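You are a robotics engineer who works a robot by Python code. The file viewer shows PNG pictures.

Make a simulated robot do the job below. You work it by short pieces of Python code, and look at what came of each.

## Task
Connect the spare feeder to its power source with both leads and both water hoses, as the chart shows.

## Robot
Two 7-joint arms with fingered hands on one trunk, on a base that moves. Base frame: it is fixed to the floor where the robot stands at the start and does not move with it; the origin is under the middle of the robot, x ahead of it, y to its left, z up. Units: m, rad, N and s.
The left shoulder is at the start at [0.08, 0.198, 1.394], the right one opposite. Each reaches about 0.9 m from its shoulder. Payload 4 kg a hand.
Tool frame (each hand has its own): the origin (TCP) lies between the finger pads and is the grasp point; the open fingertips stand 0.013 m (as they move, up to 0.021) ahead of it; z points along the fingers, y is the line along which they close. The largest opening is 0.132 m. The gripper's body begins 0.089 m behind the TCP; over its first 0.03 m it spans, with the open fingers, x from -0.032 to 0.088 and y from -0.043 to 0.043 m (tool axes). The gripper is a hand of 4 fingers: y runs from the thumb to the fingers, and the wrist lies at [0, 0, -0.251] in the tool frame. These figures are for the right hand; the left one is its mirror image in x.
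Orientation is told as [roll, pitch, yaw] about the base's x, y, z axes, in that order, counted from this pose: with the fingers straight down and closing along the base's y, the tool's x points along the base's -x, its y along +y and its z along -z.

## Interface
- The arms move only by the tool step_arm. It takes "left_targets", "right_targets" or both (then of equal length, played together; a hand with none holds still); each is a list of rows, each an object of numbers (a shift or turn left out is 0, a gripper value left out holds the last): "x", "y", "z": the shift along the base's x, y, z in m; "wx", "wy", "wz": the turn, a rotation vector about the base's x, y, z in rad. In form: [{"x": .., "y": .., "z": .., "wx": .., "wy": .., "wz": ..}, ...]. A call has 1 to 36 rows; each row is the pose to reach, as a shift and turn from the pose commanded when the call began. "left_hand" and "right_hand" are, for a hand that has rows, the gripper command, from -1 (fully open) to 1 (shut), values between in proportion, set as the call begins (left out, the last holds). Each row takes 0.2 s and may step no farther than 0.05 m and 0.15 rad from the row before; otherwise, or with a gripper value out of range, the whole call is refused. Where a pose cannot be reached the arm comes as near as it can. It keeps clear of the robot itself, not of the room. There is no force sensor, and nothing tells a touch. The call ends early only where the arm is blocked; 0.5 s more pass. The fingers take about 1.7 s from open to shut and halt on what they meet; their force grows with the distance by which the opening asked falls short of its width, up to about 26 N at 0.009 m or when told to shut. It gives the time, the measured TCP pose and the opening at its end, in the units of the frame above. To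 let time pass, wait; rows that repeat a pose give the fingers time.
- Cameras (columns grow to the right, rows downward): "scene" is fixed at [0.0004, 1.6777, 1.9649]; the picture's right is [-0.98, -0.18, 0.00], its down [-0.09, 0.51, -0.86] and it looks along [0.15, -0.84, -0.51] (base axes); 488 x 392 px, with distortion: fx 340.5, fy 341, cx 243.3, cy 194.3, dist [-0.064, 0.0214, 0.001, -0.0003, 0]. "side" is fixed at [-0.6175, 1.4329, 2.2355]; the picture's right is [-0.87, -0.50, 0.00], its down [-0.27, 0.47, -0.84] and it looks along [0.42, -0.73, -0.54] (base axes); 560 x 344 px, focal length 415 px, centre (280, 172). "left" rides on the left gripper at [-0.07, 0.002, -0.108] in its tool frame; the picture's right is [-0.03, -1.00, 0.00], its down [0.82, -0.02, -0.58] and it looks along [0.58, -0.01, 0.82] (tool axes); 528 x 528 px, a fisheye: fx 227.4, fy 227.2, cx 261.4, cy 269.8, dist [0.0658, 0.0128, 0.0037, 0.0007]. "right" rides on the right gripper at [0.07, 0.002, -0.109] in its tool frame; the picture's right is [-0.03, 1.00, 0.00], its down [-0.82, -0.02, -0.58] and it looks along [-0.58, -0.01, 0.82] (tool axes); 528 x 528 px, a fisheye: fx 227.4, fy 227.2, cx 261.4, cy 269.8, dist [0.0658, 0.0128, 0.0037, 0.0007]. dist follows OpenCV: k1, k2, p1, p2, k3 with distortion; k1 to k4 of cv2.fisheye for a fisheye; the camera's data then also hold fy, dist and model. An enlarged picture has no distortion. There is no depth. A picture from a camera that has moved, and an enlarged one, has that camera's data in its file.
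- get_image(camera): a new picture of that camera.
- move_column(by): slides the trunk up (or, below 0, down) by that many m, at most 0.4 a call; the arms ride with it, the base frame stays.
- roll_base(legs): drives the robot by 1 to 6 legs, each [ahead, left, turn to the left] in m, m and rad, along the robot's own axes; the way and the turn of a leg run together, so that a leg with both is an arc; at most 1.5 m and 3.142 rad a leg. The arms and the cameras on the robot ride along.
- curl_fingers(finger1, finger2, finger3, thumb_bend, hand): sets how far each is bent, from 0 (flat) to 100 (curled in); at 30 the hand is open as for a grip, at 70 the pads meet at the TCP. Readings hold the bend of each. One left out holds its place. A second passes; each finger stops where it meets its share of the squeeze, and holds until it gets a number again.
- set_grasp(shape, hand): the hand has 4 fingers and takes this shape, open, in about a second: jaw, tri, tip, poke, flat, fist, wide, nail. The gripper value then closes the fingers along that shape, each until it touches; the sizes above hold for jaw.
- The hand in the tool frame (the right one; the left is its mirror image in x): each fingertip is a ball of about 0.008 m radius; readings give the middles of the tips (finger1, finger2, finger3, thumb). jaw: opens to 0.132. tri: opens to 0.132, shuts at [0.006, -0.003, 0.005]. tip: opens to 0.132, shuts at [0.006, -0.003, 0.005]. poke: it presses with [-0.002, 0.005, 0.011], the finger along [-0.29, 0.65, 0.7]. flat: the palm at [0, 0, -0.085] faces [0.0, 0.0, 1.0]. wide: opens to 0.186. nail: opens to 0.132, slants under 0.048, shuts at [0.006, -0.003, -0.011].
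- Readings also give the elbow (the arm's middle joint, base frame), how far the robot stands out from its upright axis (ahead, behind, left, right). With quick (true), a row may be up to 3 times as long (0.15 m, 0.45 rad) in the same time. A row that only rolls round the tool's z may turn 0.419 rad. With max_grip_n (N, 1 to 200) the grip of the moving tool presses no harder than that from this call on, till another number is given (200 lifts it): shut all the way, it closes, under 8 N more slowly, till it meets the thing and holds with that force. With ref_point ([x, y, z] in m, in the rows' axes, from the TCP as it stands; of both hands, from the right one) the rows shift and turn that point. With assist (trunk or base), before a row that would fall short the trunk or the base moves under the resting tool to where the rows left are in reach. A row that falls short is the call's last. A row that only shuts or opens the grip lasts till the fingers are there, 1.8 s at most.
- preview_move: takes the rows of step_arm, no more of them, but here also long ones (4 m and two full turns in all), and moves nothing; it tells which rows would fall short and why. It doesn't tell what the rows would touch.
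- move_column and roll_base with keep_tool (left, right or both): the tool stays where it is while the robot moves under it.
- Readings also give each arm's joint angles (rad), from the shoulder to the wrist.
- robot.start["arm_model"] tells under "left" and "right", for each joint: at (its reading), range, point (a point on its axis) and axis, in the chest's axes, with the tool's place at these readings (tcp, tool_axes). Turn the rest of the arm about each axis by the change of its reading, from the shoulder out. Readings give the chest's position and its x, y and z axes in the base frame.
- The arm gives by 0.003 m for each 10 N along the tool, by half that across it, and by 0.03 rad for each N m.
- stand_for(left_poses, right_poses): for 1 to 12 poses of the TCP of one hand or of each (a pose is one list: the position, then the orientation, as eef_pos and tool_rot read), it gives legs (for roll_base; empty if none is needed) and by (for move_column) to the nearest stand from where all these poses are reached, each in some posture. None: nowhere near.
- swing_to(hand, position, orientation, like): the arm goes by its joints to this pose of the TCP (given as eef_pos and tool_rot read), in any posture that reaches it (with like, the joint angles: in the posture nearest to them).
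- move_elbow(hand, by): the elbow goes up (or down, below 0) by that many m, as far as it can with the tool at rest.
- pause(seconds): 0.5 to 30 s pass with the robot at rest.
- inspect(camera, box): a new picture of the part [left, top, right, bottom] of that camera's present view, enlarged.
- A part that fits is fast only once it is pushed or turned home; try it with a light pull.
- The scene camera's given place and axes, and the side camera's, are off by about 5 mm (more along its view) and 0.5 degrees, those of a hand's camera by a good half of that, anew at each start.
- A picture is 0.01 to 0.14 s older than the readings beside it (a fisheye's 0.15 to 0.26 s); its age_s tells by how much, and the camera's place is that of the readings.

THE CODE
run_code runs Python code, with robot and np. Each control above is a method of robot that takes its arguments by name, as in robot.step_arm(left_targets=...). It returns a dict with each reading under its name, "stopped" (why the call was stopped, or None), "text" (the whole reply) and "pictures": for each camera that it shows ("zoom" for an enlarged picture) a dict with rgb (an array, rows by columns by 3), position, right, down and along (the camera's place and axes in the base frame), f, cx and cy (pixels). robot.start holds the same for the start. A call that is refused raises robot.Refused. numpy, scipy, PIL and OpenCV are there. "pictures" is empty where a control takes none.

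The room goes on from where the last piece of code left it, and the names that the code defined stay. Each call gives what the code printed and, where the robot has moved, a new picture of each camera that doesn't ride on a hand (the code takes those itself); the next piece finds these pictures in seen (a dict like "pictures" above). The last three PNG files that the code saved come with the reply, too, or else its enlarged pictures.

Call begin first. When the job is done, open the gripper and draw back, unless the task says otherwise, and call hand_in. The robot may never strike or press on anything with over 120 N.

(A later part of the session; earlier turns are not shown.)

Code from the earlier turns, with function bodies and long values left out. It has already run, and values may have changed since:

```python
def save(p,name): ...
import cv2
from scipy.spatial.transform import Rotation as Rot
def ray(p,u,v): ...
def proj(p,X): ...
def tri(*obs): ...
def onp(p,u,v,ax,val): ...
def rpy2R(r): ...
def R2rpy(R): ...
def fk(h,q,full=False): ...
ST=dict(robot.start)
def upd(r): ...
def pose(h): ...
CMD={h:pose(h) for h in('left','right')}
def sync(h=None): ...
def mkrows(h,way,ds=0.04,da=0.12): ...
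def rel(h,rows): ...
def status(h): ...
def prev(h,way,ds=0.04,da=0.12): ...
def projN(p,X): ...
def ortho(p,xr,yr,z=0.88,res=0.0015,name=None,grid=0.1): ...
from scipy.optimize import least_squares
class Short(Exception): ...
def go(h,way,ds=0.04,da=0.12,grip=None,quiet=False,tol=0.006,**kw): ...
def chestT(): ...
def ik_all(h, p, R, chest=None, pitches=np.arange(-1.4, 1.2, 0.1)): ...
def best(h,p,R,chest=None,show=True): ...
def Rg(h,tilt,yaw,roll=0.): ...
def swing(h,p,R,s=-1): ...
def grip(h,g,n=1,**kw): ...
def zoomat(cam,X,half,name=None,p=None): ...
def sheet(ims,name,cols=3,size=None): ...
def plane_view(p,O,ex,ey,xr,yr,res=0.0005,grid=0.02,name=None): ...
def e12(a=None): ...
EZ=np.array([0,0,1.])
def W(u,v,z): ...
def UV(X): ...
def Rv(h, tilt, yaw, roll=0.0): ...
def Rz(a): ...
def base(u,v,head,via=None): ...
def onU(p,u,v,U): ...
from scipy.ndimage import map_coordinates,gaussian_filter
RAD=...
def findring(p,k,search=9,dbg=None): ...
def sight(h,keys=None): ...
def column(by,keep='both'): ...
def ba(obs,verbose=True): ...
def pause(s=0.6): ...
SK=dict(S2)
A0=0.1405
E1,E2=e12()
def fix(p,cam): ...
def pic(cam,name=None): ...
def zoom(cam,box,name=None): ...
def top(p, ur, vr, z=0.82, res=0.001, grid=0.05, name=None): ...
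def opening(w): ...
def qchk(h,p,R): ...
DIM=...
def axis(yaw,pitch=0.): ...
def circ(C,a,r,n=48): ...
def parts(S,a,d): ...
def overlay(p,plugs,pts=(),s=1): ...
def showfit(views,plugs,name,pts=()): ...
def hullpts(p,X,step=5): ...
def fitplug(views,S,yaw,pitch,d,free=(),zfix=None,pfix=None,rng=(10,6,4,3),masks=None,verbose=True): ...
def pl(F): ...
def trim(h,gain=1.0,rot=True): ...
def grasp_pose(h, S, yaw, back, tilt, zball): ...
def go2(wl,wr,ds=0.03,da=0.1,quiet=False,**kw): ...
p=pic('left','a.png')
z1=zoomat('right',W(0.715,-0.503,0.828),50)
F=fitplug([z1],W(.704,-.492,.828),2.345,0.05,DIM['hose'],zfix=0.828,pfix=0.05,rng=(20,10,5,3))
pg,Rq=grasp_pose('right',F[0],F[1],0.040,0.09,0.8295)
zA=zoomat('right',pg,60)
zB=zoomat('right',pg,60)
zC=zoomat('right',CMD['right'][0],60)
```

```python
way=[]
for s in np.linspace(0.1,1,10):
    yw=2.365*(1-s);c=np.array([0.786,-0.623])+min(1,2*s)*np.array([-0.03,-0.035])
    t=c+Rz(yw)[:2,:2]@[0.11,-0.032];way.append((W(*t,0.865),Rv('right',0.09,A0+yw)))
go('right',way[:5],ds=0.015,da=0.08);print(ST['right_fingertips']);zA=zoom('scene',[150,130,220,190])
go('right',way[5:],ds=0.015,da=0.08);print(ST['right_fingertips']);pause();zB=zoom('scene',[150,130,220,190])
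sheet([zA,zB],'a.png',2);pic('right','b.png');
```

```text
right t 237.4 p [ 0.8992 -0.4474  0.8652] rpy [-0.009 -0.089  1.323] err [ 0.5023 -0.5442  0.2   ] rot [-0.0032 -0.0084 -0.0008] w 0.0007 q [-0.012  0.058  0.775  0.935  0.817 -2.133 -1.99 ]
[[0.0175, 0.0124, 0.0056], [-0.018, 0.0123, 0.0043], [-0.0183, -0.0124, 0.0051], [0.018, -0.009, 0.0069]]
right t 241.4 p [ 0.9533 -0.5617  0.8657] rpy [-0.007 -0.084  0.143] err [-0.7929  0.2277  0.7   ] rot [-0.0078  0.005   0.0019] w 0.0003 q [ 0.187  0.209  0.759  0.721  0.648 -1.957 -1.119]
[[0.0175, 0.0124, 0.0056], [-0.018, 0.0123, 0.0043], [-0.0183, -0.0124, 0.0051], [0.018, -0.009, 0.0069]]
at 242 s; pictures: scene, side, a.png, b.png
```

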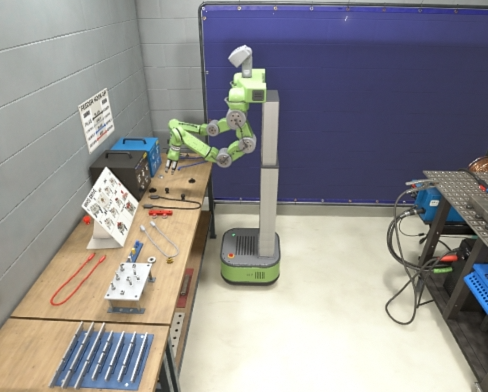

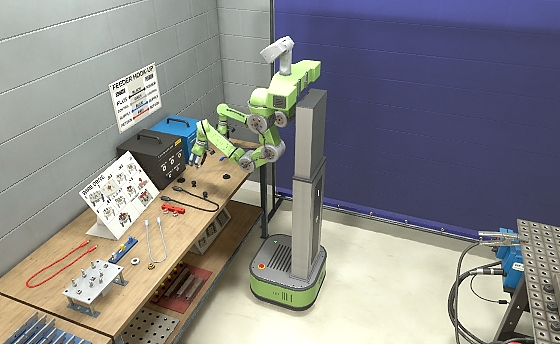

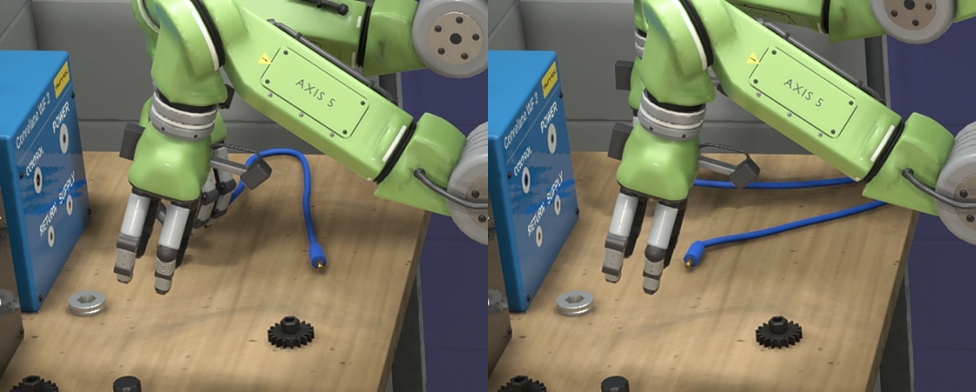

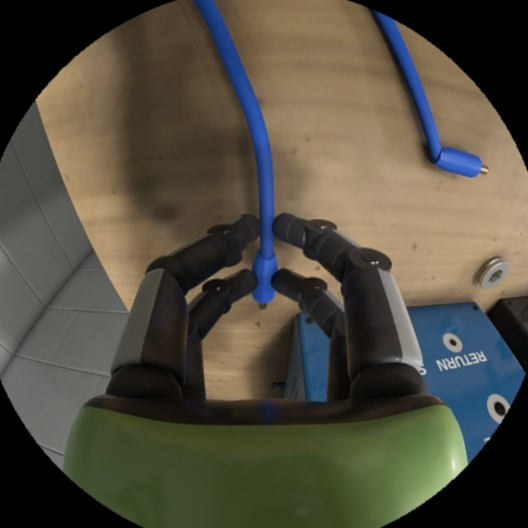

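```python
qchk('left',W(0.85,-0.56,0.90),Rv('left',0.7,A0-1.35))
go('left',[(W(0.80,-0.35,0.97),Rv('left',0.4,A0-0.7)),(W(0.85,-0.56,0.90),Rv('left',0.7,A0-1.35))],grip=-0.6);pause(0.8)
def plugguess(h,back=0.040):
    p,R=pose(h);a=-R[:,0] if h=='right' else R[:,0];a=a*[1,1,0];a/=np.linalg.norm(a)
    return p+R[:,2]*0.007+a*back,np.arctan2(a@E2,a@E1)
S,yw=plugguess('right')
pic('left','a.png');zs=zoomat('left',S-0.02*E1,45);zo=zoomat('right',S-0.02*E1,45)
F=fitplug([zs,zo],S-EZ*0.005,yw,0,DIM['hose'],rng=(20,12,6,3));showfit([zs,zo],[pl(F)],'b.png');print(UV(S))
```

```text
left {-1: (0.82, array([-0.41,  0.32,  0.5 ,  0.85,  1.01, -1.5 , -2.14]))}
left t 245.6 p [ 0.9215 -0.436   0.8993] rpy [0.    0.699 1.937] err [ 1.4544 -0.5507 -0.7   ] rot [0.0009 0.0004 0.0049] w 0.1051 q [-0.414  0.351  0.386  0.967  1.016 -1.529 -2.103]
S [ 0.9066 -0.6917  0.8534] yaw -0.053 pitch -0.050 {} n 233 med 0.63
[ 0.9072 -0.6903  0.8583]
at 246 s; pictures: scene, side, a.png, b.png
```

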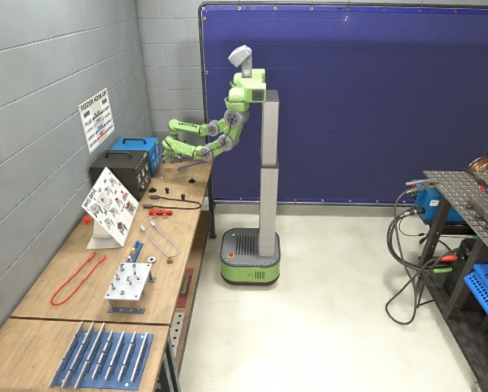

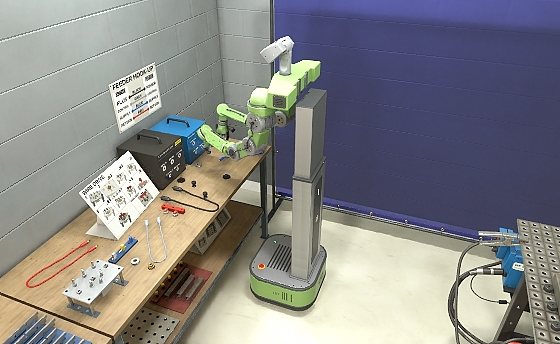

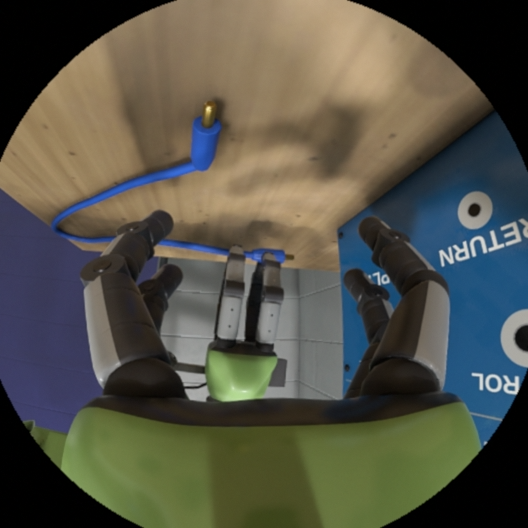

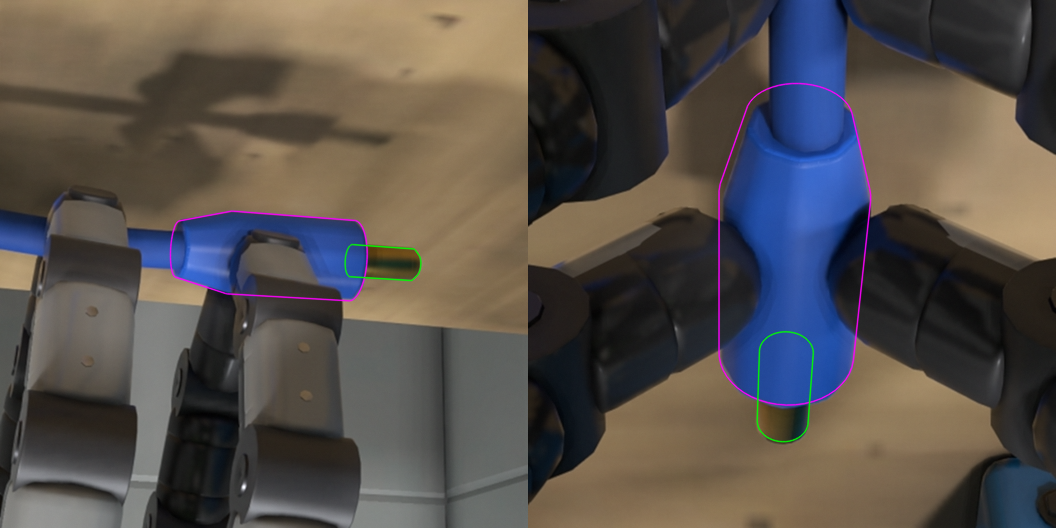

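```python
go('right',[(W(0.83,-0.69,0.85),Rv('right',0.05,A0+0.1)),(W(0.83,-0.69,0.8385),Rv('right',0.05,A0+0.1))],ds=0.008)
grip('right',opening(0.034),n=2)
go('right',(W(0.83,-0.69,0.885),Rv('right',0.05,A0+0.1)),ds=0.015)
upd(robot.set_grasp(shape='nail',hand='right'));grip('right',opening(0.030),n=1);pause(0.8)
zs=zoomat('left',W(0.85,-0.69,0.85),55);zo=zoomat('right',W(0.85,-0.69,0.83),50)
F=fitplug([zs,zo],W(0.87,-0.686,0.828),0.05,0.05,DIM['hose'],rng=(25,12,6,3));showfit([zs,zo],[pl(F)],'b.png');pic('right','a.png');print(ST['right_fingertips'])
```

```text
right t 248.1 p [ 0.92   -0.5671  0.84  ] rpy [-0.003 -0.046  0.241] err [ 1.5524 -0.1309  1.5   ] rot [-0.0039  0.0032  0.0004] w 0.0003 q [ 0.201  0.098  0.784  0.782  0.658 -1.976 -1.222]
right grip 0.48484848484848486 w 0.0348 bend [59.0, 60.0, 60.0, 59.0] tips [[0.0178, 0.0246, 0.0056], [-0.0185, 0.0249, 0.0046], [-0.0178, -0.0247, 0.0051], [0.0173, -0.0258, 0.0048]]
right t 251.0 p [ 0.9197 -0.5671  0.8846] rpy [-0.004 -0.042  0.241] err [ 1.2524 -0.1309 -0.4   ] rot [-0.0058  0.0068  0.0003] w 0.0348 q [ 0.199  0.07   0.892  0.801  0.744 -2.129 -1.133]
right grip 0.5454545454545454 w 0.0294 bend [67.0, 67.0, 67.0, 49.0] tips [[0.0178, 0.022, -0.0108], [-0.018, 0.0223, -0.0115], [-0.0179, -0.0213, -0.0105], [0.018, -0.0239, -0.0107]]
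S [ 0.8698 -0.6836  0.8293] yaw 0.139 pitch -0.017 {} n 315 med 0.77
[[0.0183, 0.0237, -0.0112], [-0.0179, 0.0235, -0.0106], [-0.0183, -0.0225, -0.0111], [0.0182, -0.0228, -0.0113]]
at 255 s; pictures: scene, side, b.png, a.png
```

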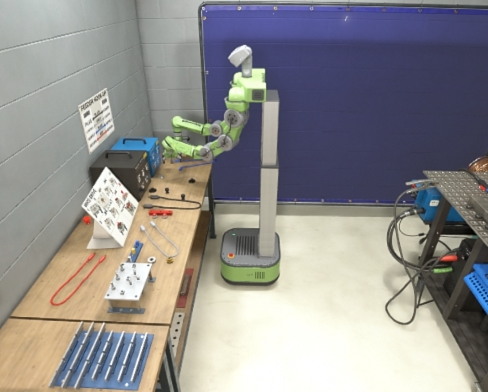

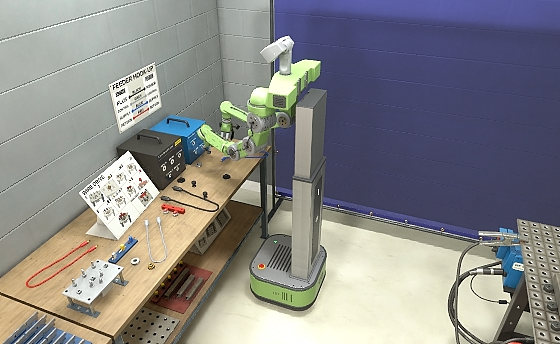

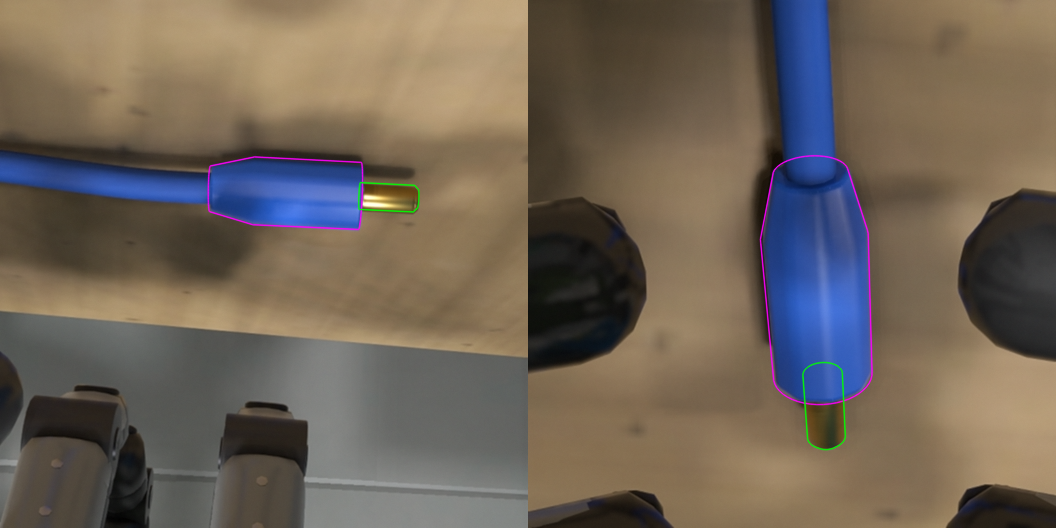

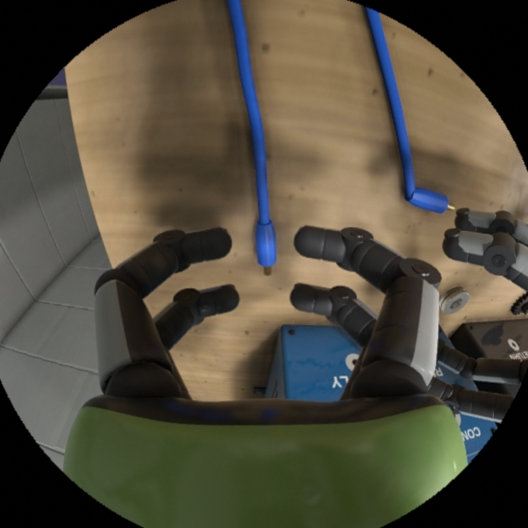

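```python
def nail_pose(h,S,yaw,back,tilt,z):
    R=Rv(h,tilt,A0+yaw);C=S-axis(yaw)*back;P=C+R[:,2]*0.011;P[2]=z;return P,R
pg,Rq=nail_pose('right',F[0],F[1],0.039,0.08,0.8215)
go('right',(pg+EZ*0.015,Rq),ds=0.02);trim('right')
go('right',(pg,Rq),ds=0.004);pause(0.5);print(ST['right_fingertips']);zA=zoomat('right',pg+EZ*.01,60);zA2=zoomat('left',pg+EZ*.01,45)
grip('right',1.0);pause(0.6);zB=zoomat('right',pg+EZ*.01,60);zB2=zoomat('left',pg+EZ*.01,45);status('right')
go('right',(pg+EZ*0.04,Rq),ds=0.008);pause();print(ST['right_fingertips']);zC=zoomat('right',CMD['right'][0]+EZ*.01,60);zC2=zoomat('left',CMD['right'][0]+EZ*.01,45)
sheet([zA,zB,zC,zA2,zB2,zC2],'a.png')
```

```text
right t 256.4 p [ 0.9214 -0.5659  0.8363] rpy [ 0.    -0.075  0.278] err [ 1.09   -0.2803 -0.2   ] rot [-0.0014  0.0048 -0.0016] w 0.0293 q [ 0.204  0.084  0.763  0.819  0.651 -1.936 -1.279]
right t 256.8 p [ 0.9202 -0.5653  0.8379] rpy [-0.002 -0.078  0.277] err [-0.11    0.3197  1.4   ] rot [-0.0025  0.0014 -0.0028] w 0.0293 q [ 0.204  0.075  0.766  0.824  0.651 -1.937 -1.279]
right t 257.9 p [ 0.9211 -0.5649  0.8222] rpy [-0.001 -0.075  0.278] err [0.79   0.7197 0.7   ] rot [-0.0023  0.0045 -0.0017] w 0.0293 q [ 0.202  0.093  0.726  0.81   0.627 -1.887 -1.304]
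[[0.0183, 0.0237, -0.0112], [-0.0179, 0.0235, -0.0106], [-0.0183, -0.0225, -0.0111], [0.0182, -0.0228, -0.0113]]
right grip 1.0 w 0.0069 bend [74.0, 72.0, 72.0, 59.0] tips [[0.0182, 0.0089, -0.0097], [-0.0179, 0.0142, -0.0116], [-0.0184, -0.0142, -0.0108], [0.0181, -0.0109, -0.0098]]
right t 261.0 p [ 0.921  -0.5649  0.8222] rpy [ 0.    -0.076  0.277] err [0.69   0.7197 0.7   ] rot [-0.0011  0.0038 -0.0026] w 0.0053 q [ 0.202  0.091  0.728  0.812  0.627 -1.887 -1.306]
right t 262.5 p [ 0.9199 -0.5652  0.8623] rpy [-0.002 -0.078  0.278] err [-0.41    0.4197  0.8   ] rot [-0.0025  0.0014 -0.0018] w 0.005 q [ 0.204  0.051  0.836  0.853  0.709 -2.046 -1.22 ]
[[0.0179, 0.0078, -0.0111], [-0.0179, 0.0122, -0.0116], [-0.0178, -0.015, -0.0106], [0.018, -0.0099, -0.0102]]
at 263 s; pictures: scene, side, a.png
```

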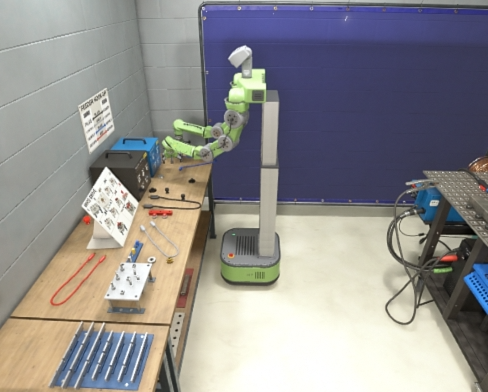

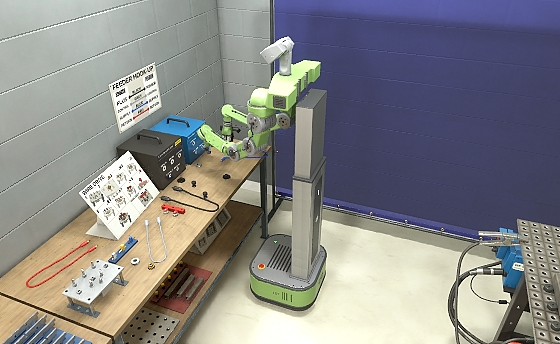

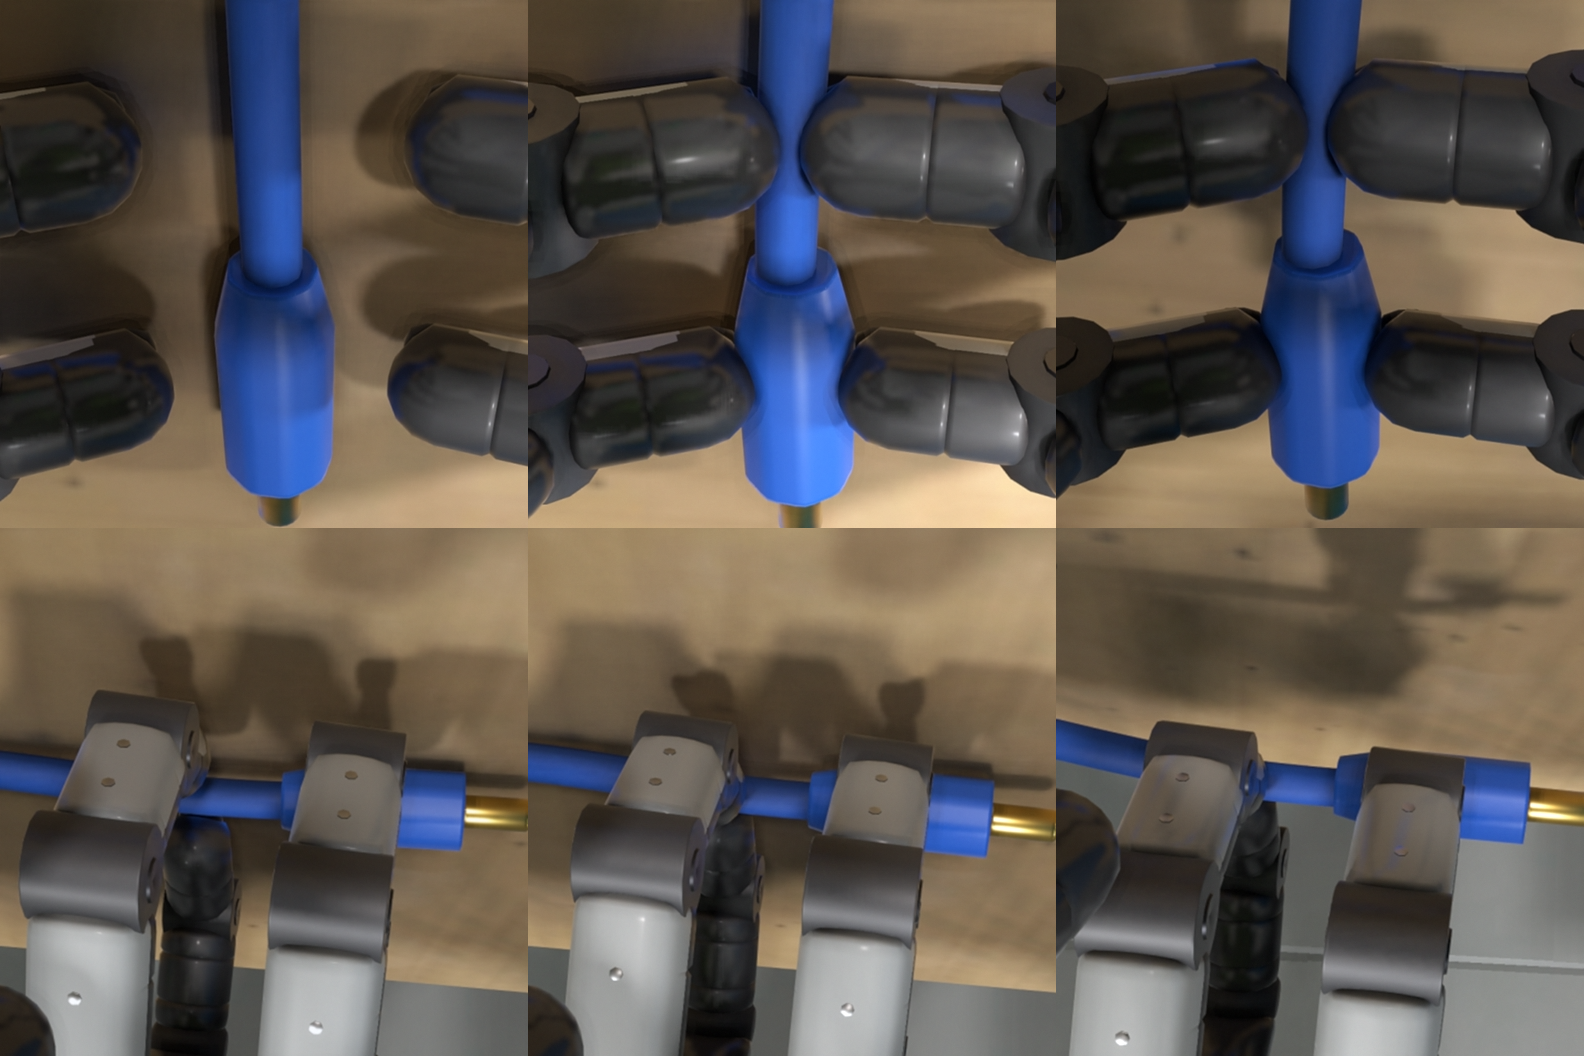

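```python
def ring2(p,k,dbg=None):
    res=0.0002;H=0.028
    im=plane_view(p,SK[k],-E2,-EZ,(-H,H),(-H,H),res=res,grid=None)
    f_=im.astype(float);g=gaussian_filter(f_.min(2),1.0);c0=H/res;ro=RAD[k][0]/1000/res;c=np.array([c0,c0])
    th=np.linspace(0,2*np.pi,120,endpoint=False);d=np.stack([np.cos(th),np.sin(th)],1)
    gy,gx=np.gradient(g);bs=-1
    for dx in np.arange(-25,26,1.):
        for dy in np.arange(-25,26,1.):
            P=np.round(np.array([c0+dx,c0+dy])+d*ro).astype(int);s=np.sqrt(np.clip(-(gx[P[:,1],P[:,0]]*d[:,0]+gy[P[:,1],P[:,0]]*d[:,1]),0,None)).sum()
            if s>bs:bs=s;c=np.array([c0+dx,c0+dy])
    rs=np.arange(ro-5,ro+5,0.25);P=c+d[:,None,:]*rs[None,:,None]
    v=map_coordinates(g,[P[...,1],P[...,0]],order=1);gr=-np.gradient(v,axis=1);mx=gr.max(1);ok=mx>0.35*np.percentile(mx,85)
    gr=np.clip(gr-0.5*mx[:,None],0,None);re=(gr*rs).sum(1)/(gr.sum(1)+1e-9);E=(c+d*re[:,None])[ok]
    s=least_squares(lambda x:np.r_[np.hypot(*(E-x[:2]).T)-x[2],(x[2]-ro)*3],[*c,ro],loss='cauchy',f_scale=0.5)
    n=int((np.abs(s.fun)<0.8).sum())
    if dbg is not None:
        im=im.copy();cv2.circle(im,(int(s.x[0]*16),int(s.x[1]*16)),int(s.x[2]*16),(255,0,0),1,shift=4);dbg.append(im)
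    return SK[k]-E2*(s.x[0]-c0)*res-EZ*(s.x[1]-c0)*res,n
def anchor(p,k):
    X,n=ring2(p,k)
    if n<35: print('  ring weak',n);return p
    d=SK[k]-p['position'];d/=np.linalg.norm(d);e=SK[k]-X;e-=d*(d@e)
    q=dict(p);q['position']=p['position']+e;print('  ring n',n,'shift',UV(e)*1000);return q
INH={}
def other(h):return 'left' if h=='right' else 'right'
def look(h,kind,k=None,name='a.png',half=45,rng=(14,8,4,3),guess=None):
    p,R=pose(h)
    if guess is not None:S,a=guess
    else:S=p+R@INH[h][0];a=R@INH[h][1]
    C=S if k is None else (S+SK[k])/2 if np.linalg.norm(S-SK[k])<0.05 else S
    C=C-a*0.008
    vs=[zoomat(other(h),C,half),zoomat(h,C,half+8)]
    if k: vs=[anchor(v,k) for v in vs]
    F=fitplug(vs,S,np.arctan2(a@E2,a@E1),np.arcsin(a[2]),DIM[kind],rng=rng)
    S,a,d=pl(F);tip=S+a*d['lp']
    INH[h]=(R.T@(S-p),R.T@a);print('  in hand',INH[h][0]*1000,INH[h][1])
    if k:print('  tip-socket mm',UV(tip-SK[k])*1000,'shoulder',UV(S-SK[k])*1000)
    showfit(vs,[pl(F)],name,[SK[k]] if k else ())
    return S,a,tip,vs
def aim(h,k,gap,kind,fixrot=True,pitch=0.,yaw=0.):
    # hand pose that puts the pin tip gap before the socket, the plug along the socket's axis
    p,R=CMD[h];Sh,ah=INH[h];at=axis(yaw,pitch)
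    if fixrot:
        a=R@ah;w=np.cross(a,at);R=Rot.from_rotvec(w/np.linalg.norm(w)*np.arcsin(np.linalg.norm(w))).as_matrix()@R
    tip=SK[k]-E1*gap
    return tip-R@(Sh+ah*DIM[kind]['lp']),R
p,R=pose('right');S0=p-R[:,2]*0.011-EZ*0.004+axis(0.139)*0.039
look('right','hose',guess=(S0,axis(0.139)),rng=(20,12,6,3));
T=aim('right','fSUP',0.025,'hose');print(UV(T[0]),R2rpy(T[1]))
```

```text
S [ 0.8696 -0.684   0.8712] yaw 0.139 pitch 0.048 {} n 220 med 0.75
  in hand [-38.6183  -0.8572  -6.0855] [-0.9995  0.0019  0.0304]
[ 0.8852 -0.5782  0.8677] [ 0.0034 -0.0304  0.1385]
at 263 s; pictures: a.png
```

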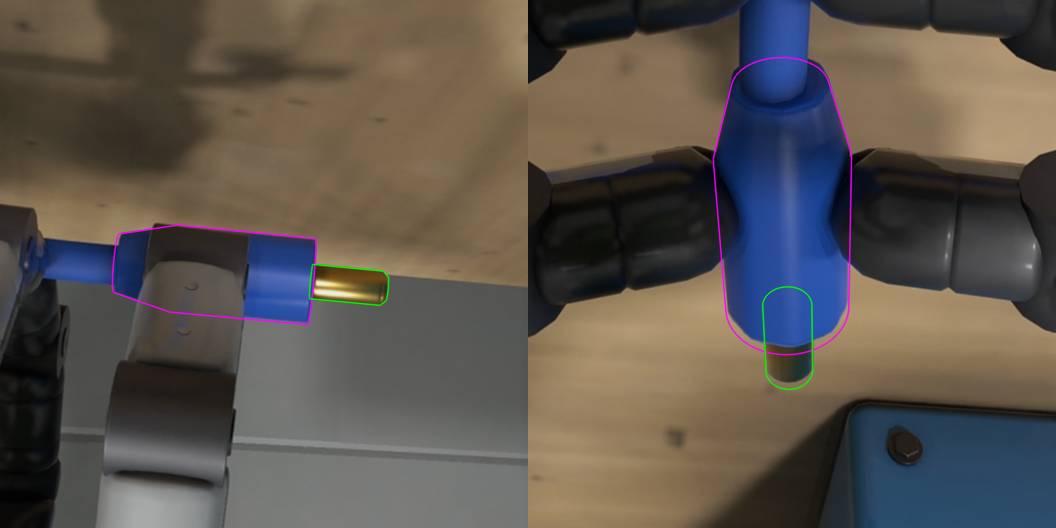

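```python
go('left',(W(0.85,-0.44,0.91),Rv('left',0.7,A0-1.3)))
T=aim('right','fSUP',0.025,'hose',pitch=0.04)
go('right',[(W(0.83,-0.579,0.868),T[1]),T],ds=0.015);pause(0.8)
look('right','hose','fSUP');pic('right','b.png');pic('left','c.png');
```

```text
left t 264.8 p [ 0.9047 -0.3172  0.9096] rpy [-0.002  0.698  1.979] err [ 1.459  -0.5682 -0.4   ] rot [ 0.0024 -0.0006 -0.0018] w 0.1051 q [-0.183  0.154  0.525  1.119  1.169 -1.77  -2.105]
right t 267.8 p [ 0.9572 -0.4491  0.8645] rpy [ 0.   -0.07  0.14] err [-0.599  -0.5964 -1.045 ] rot [-0.0063 -0.0005  0.0012] w 0.005 q [-0.033  0.272  0.742  0.653  0.63  -1.944 -0.904]
  ring n 120 shift [ 0.0259  0.3066 -0.9932]
  ring n 120 shift [0.4993 0.7586 0.8334]
S [ 0.9237 -0.5794  0.8737] yaw 0.018 pitch 0.051 {} n 215 med 0.64
  in hand [-39.5779  -0.6715  -6.3568] [-0.9996  0.0184  0.0204]
  tip-socket mm [-24.9505   0.0635  -0.4189] shoulder [-39.9288  -0.2053  -1.1784]
at 269 s; pictures: scene, side, a.png, b.png, c.png
```

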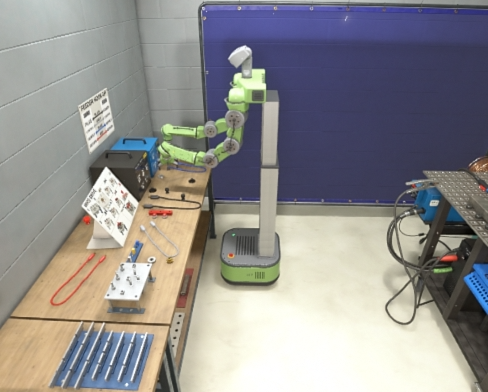

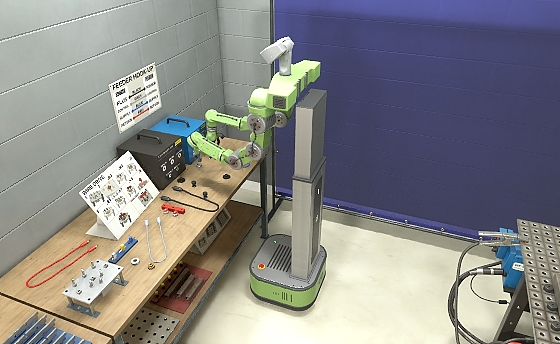

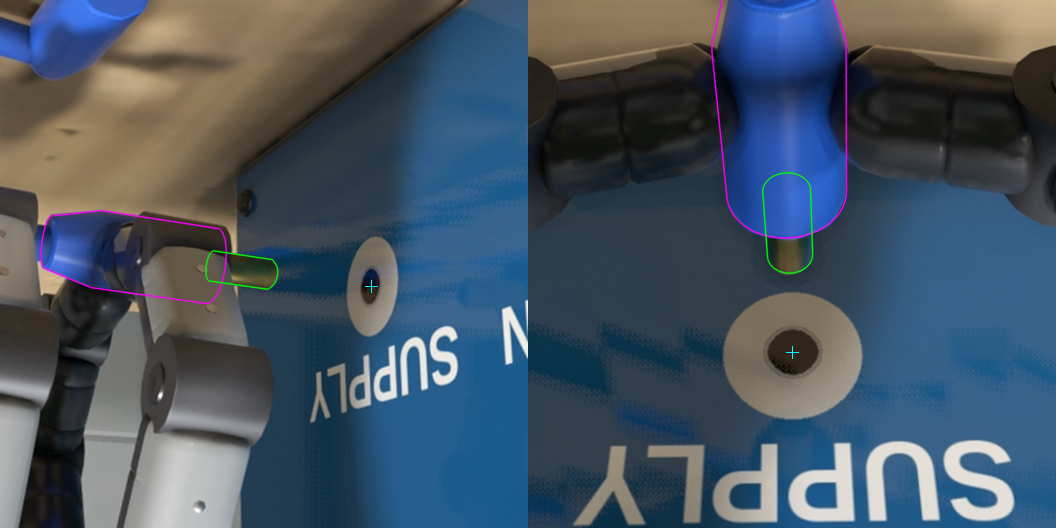

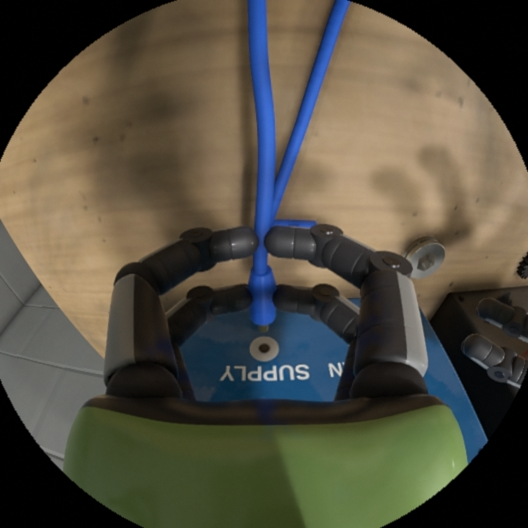

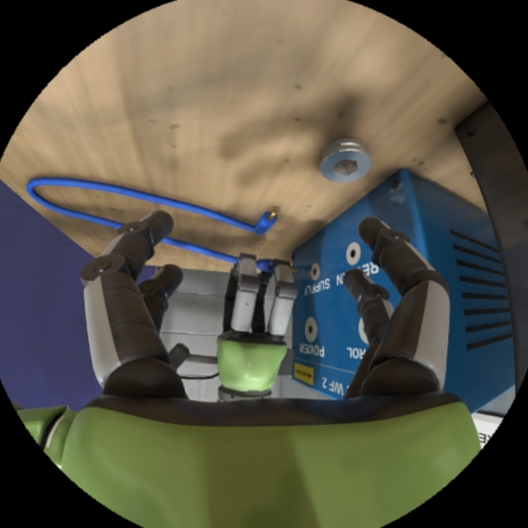

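```python
go('left',(W(0.878,-0.45,0.905),Rv('left',0.7,A0-1.7)),grip=opening(0.07),ds=0.02)
def nudge(h,du=0,dv=0,dz=0,ds=0.005,rot=None,about=None,**kw):
    p,R=CMD[h]
    if rot is not None:
        Q=Rot.from_rotvec(rot).as_matrix();c=p if about is None else about;p=c+Q@(p-c);R=Q@R
    return go(h,(p+W(du,dv,dz),R),ds=ds,**kw)
nudge('right',0.021,0,0.0004);pause(0.8)
look('right','hose','fSUP');pic('left','c.png');zoomat('left',W(0.94,-0.58,0.98),50,'b.png');
```

```text
left t 270.0 p [ 0.9328 -0.3241  0.9057] rpy [-0.002  0.7    1.582] err [ 0.4345 -1.4878  0.7   ] rot [ 0.     -0.0015  0.0012] w 0.0658 q [-0.164  0.6    0.291  0.7    1.311 -1.897 -2.498]
right t 271.6 p [ 0.9785 -0.4453  0.8658] rpy [ 0.   -0.07  0.14] err [-0.0921  0.2628 -0.145 ] rot [-0.0063 -0.0005  0.0012] w 0.0049 q [-0.033  0.398  0.651  0.579  0.602 -1.888 -0.934]
  ring n 47 shift [0.8003 0.2254 0.0456]
  ring n 91 shift [-0.0101 -0.0393 -0.0138]
S [ 0.9458 -0.5795  0.8742] yaw 0.006 pitch 0.049 {} n 268 med 0.56
  in hand [-39.8666  -1.3599  -5.4208] [-0.9997  0.0068  0.0215]
  tip-socket mm [-2.9001 -0.2285  0.0493] shoulder [-17.8814  -0.3243  -0.6929]
at 273 s; pictures: scene, side, a.png, c.png, b.png
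```

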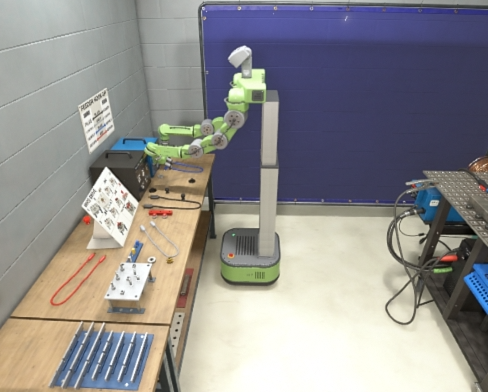

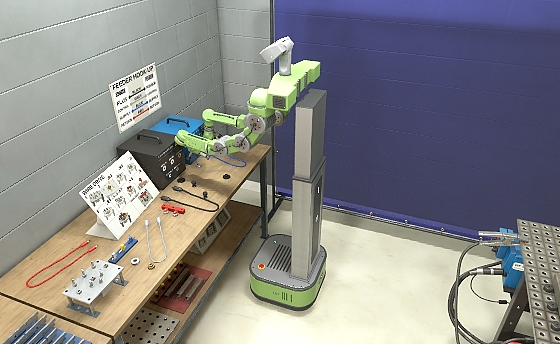

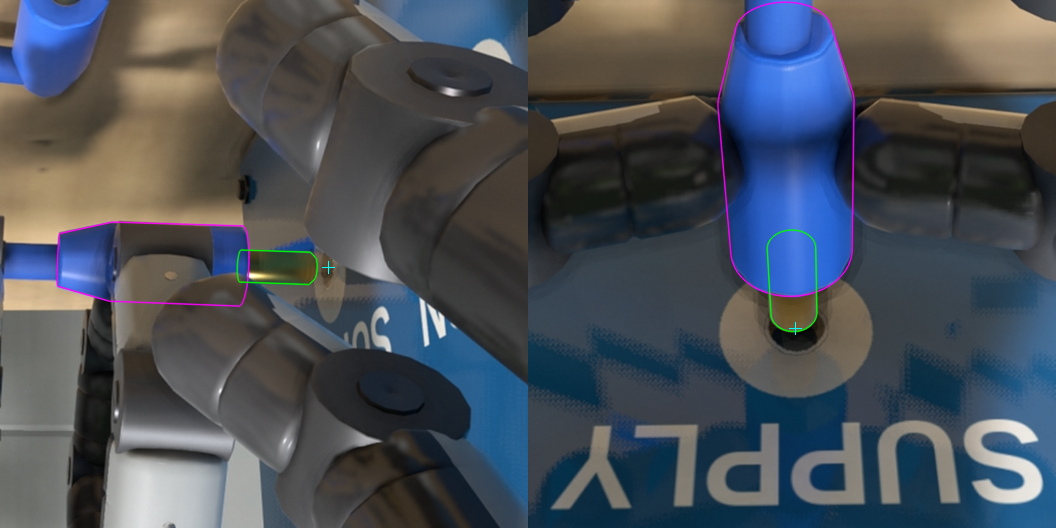

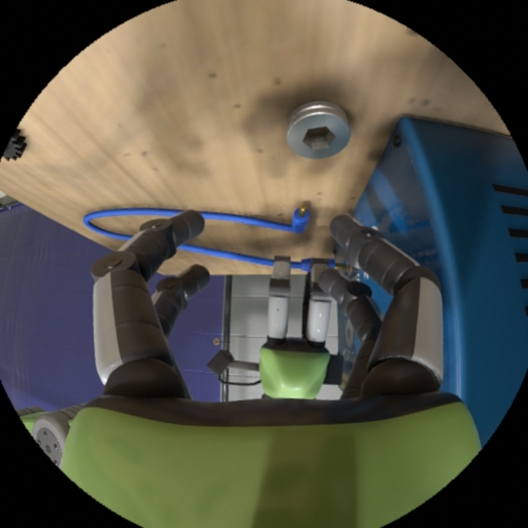

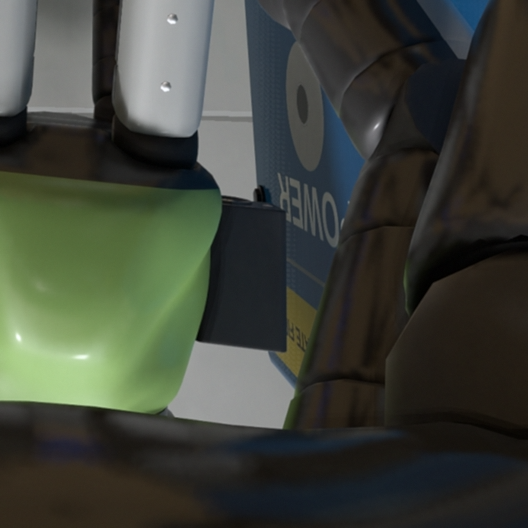

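```python
go('left',(W(0.885,-0.45,0.905),Rv('left',0.7,A0-1.53)),grip=opening(0.09),ds=0.02)
nudge('right',0.009,0.0002,0.0,ds=0.003);pause(0.8)
look('right','hose','fSUP',rng=(8,5,3));zoomat('left',W(0.94,-0.58,0.98),50,'b.png');print(ST['right_fingertips'])
```

```text
left t 273.4 p [ 0.9398 -0.3216  0.9059] rpy [0.001 0.701 1.754] err [0.5035 0.0319 0.9   ] rot [-0.0011  0.0006  0.0013] w 0.0878 q [-0.168  0.48   0.361  0.812  1.251 -1.812 -2.363]
right t 274.5 p [ 0.9853 -0.4435  0.8671] rpy [ 0.    -0.069  0.144] err [-2.1754  0.6045  1.155 ] rot [-0.0064  0.0005  0.0052] w 0.0049 q [-0.031  0.452  0.607  0.548  0.59  -1.862 -0.951]
  ring n 87 shift [ 0.2252  0.3177 -0.8567]
  ring n 83 shift [-0.2309  0.3234 -0.3128]
S [ 0.9531 -0.5792  0.8742] yaw 0.004 pitch 0.046 {} n 253 med 0.65
  in hand [-39.9584  -2.3182  -4.1088] [-0.9997  0.0059  0.0219]
  tip-socket mm [ 4.4586  0.07   -0.0177] shoulder [-10.5253   0.0038  -0.7088]
[[0.0179, 0.0078, -0.0111], [-0.0179, 0.0122, -0.0116], [-0.0178, -0.015, -0.0106], [0.018, -0.0099, -0.0102]]
at 275 s; pictures: scene, side, a.png, b.png
```

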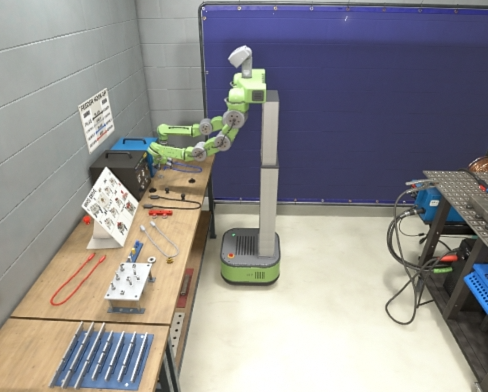

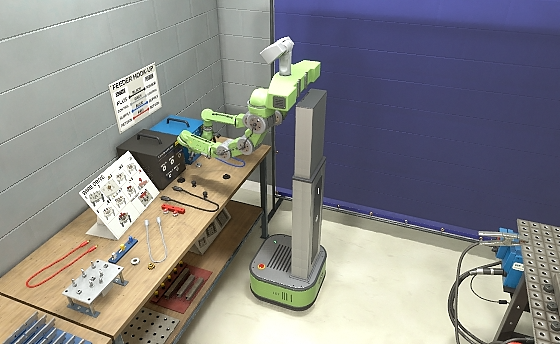

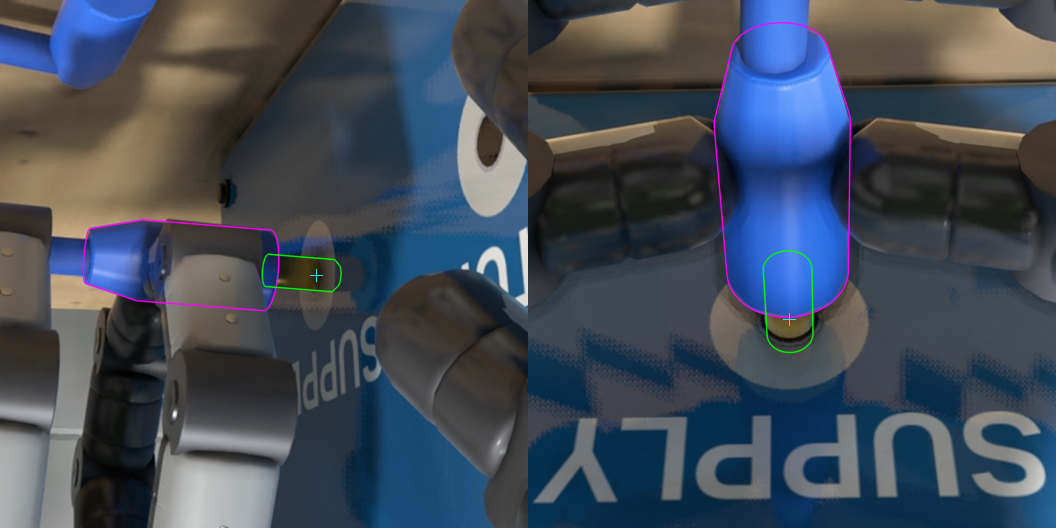

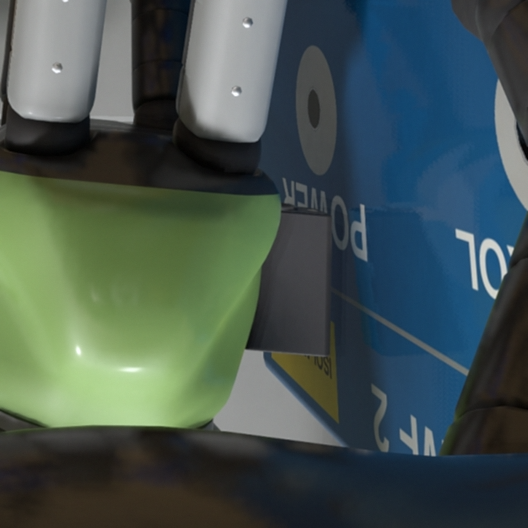

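```python
def pinch(h): 
    p,R=CMD[h];return p+R@(INH[h][0]-INH[h][1]*0.021)
nudge('right',0.005,0,0,ds=0.002,rot=-E2*0.04,about=pinch('right'));pause(0.8)
look('right','hose','fSUP',rng=(8,5,3));zoomat('left',W(0.94,-0.58,0.98),50,'b.png');print(ST['right_fingertips'])
```

```text
right t 276.4 p [ 0.99   -0.4419  0.8651] rpy [ 0.    -0.11   0.139] err [-2.6735  1.4693 -0.1063] rot [-0.0064 -0.0005 -0.0001] w 0.0049 q [-0.033  0.424  0.614  0.581  0.569 -1.824 -0.962]
  ring n 81 shift [ 0.0345  0.2879 -0.9857]
  ring n 75 shift [-0.1491 -0.4528 -0.1984]
S [ 0.9568 -0.5791  0.8741] yaw 0.005 pitch 0.074 {} n 222 med 0.58
  in hand [-39.1964  -2.899   -4.7204] [-0.9993  0.0067  0.0354]
  tip-socket mm [8.1324 0.1275 0.2333] shoulder [-6.8269  0.0496 -0.8692]
[[0.0179, 0.0078, -0.0111], [-0.0179, 0.0122, -0.0116], [-0.0178, -0.015, -0.0106], [0.018, -0.0099, -0.0102]]
at 277 s; pictures: scene, side, a.png, b.png
```

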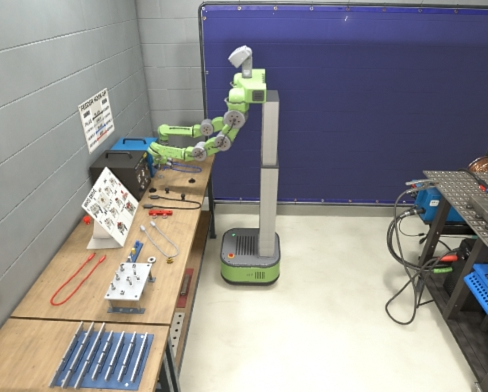

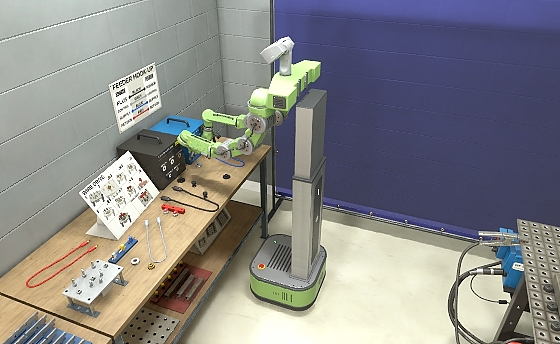

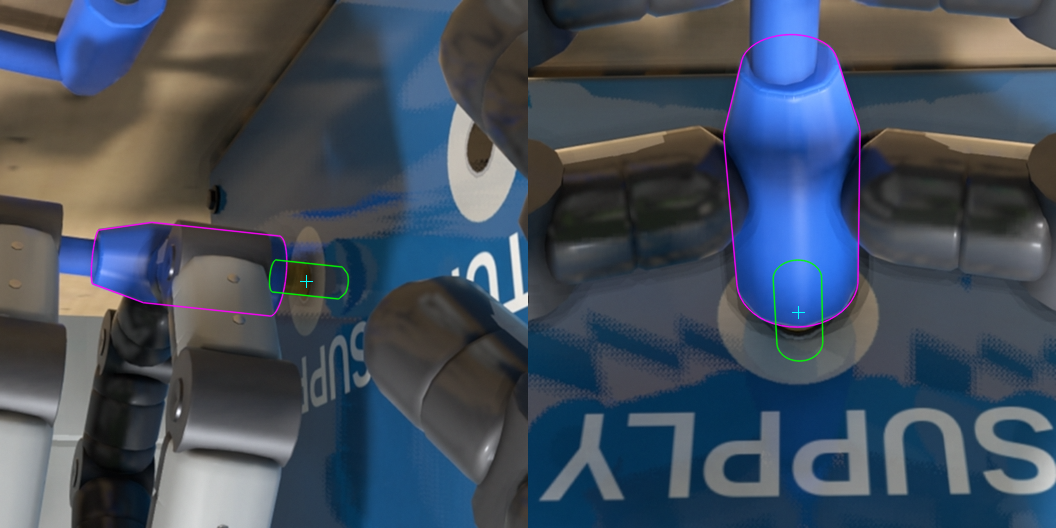

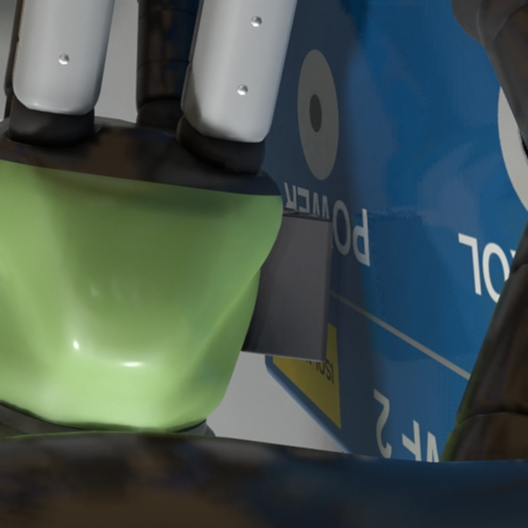

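```python
nudge('right',0.005,0,0,ds=0.002,rot=-E2*0.02,about=pinch('right'));pause(0.8)
look('right','hose','fSUP',rng=(8,5,3));zoomat('left',W(0.94,-0.58,0.98),50,'b.png');print(ST['right_fingertips'])
```

```text
WARN off 0.006364750302677273 0.01113851377720541
right t 277.9 p [ 0.9915 -0.4434  0.8641] rpy [ 0.001 -0.122  0.144] err [-6.2745 -0.7522 -0.7579] rot [-0.0065  0.0075  0.005 ] w 0.0046 q [-0.033  0.424  0.604  0.586  0.559 -1.805 -0.976]
  ring n 80 shift [ 0.1695  0.4263 -1.2864]
  ring n 76 shift [ 0.3097 -0.6954  0.4764]
S [ 0.9574 -0.5803  0.8736] yaw 0.018 pitch 0.093 {} n 148 med 0.52
  in hand [-38.4205  -2.5831  -4.9241] [-0.9994  0.0177  0.031 ]
  tip-socket mm [ 8.6778 -0.793   0.114 ] shoulder [-6.2551 -1.0636 -1.2771]
[[0.0179, 0.0078, -0.0111], [-0.0179, 0.0122, -0.0116], [-0.0178, -0.015, -0.0106], [0.018, -0.0099, -0.0102]]
at 279 s; pictures: scene, side, a.png, b.png
```

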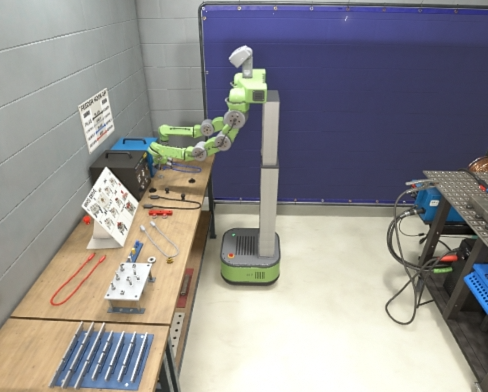

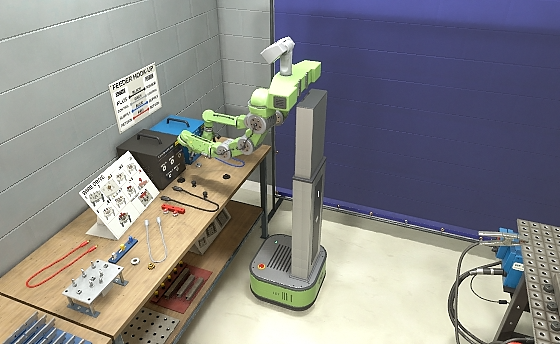

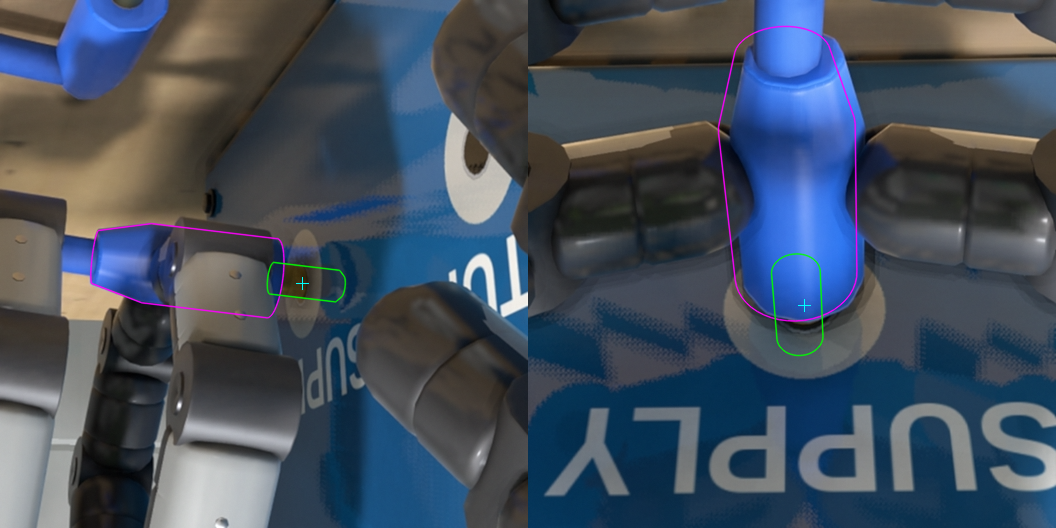

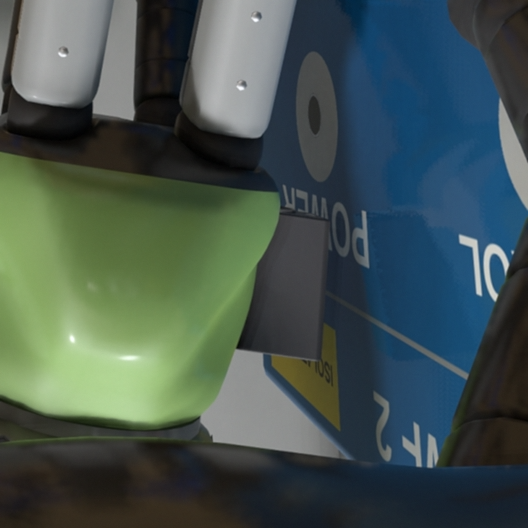

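```python
nudge('right',-0.005,0,0,ds=0.003);nudge('right',0,0,0.004,ds=0.001);pause(0.8)
look('right','hose','fSUP',rng=(14,8,5,3));print(ST['right_fingertips'])
zz=zoomat('left',W(0.94,-0.58,0.93),90)
plane_view(zz,W(0,-0.565,0),E1,-EZ,(0.86,0.99),(-1.05,-0.85),res=0.0003,grid=0.01,name='b.png');
```

```text
right t 279.5 p [ 0.9916 -0.4432  0.8642] rpy [-0.003 -0.124  0.137] err [-1.2238  0.148  -0.6579] rot [-0.0102  0.005  -0.0025] w 0.0046 q [-0.033  0.405  0.621  0.6    0.559 -1.81  -0.967]
right t 280.6 p [ 0.9903 -0.4436  0.8673] rpy [-0.002 -0.118  0.138] err [-2.5238 -0.252  -1.5579] rot [-0.01    0.0111 -0.0014] w 0.004 q [-0.033  0.405  0.63   0.597  0.567 -1.826 -0.96 ]
  ring n 87 shift [ 0.1062  0.2801 -0.8739]
  ring n 78 shift [-0.7773 -0.7983 -1.0516]
S [ 0.9569 -0.5803  0.8771] yaw -0.021 pitch 0.132 {} n 191 med 0.94
  in hand [-39.3905  -2.1115  -4.9128] [-0.9997 -0.0186 -0.0139]
  tip-socket mm [ 8.1565 -1.4203  4.1718] shoulder [-6.7098 -1.1052  2.1988]
[[0.0177, 0.0076, -0.0098], [-0.0181, 0.0115, -0.01], [-0.0184, -0.0141, -0.0103], [0.018, -0.0099, -0.0102]]
at 281 s; pictures: scene, side, a.png, b.png
```

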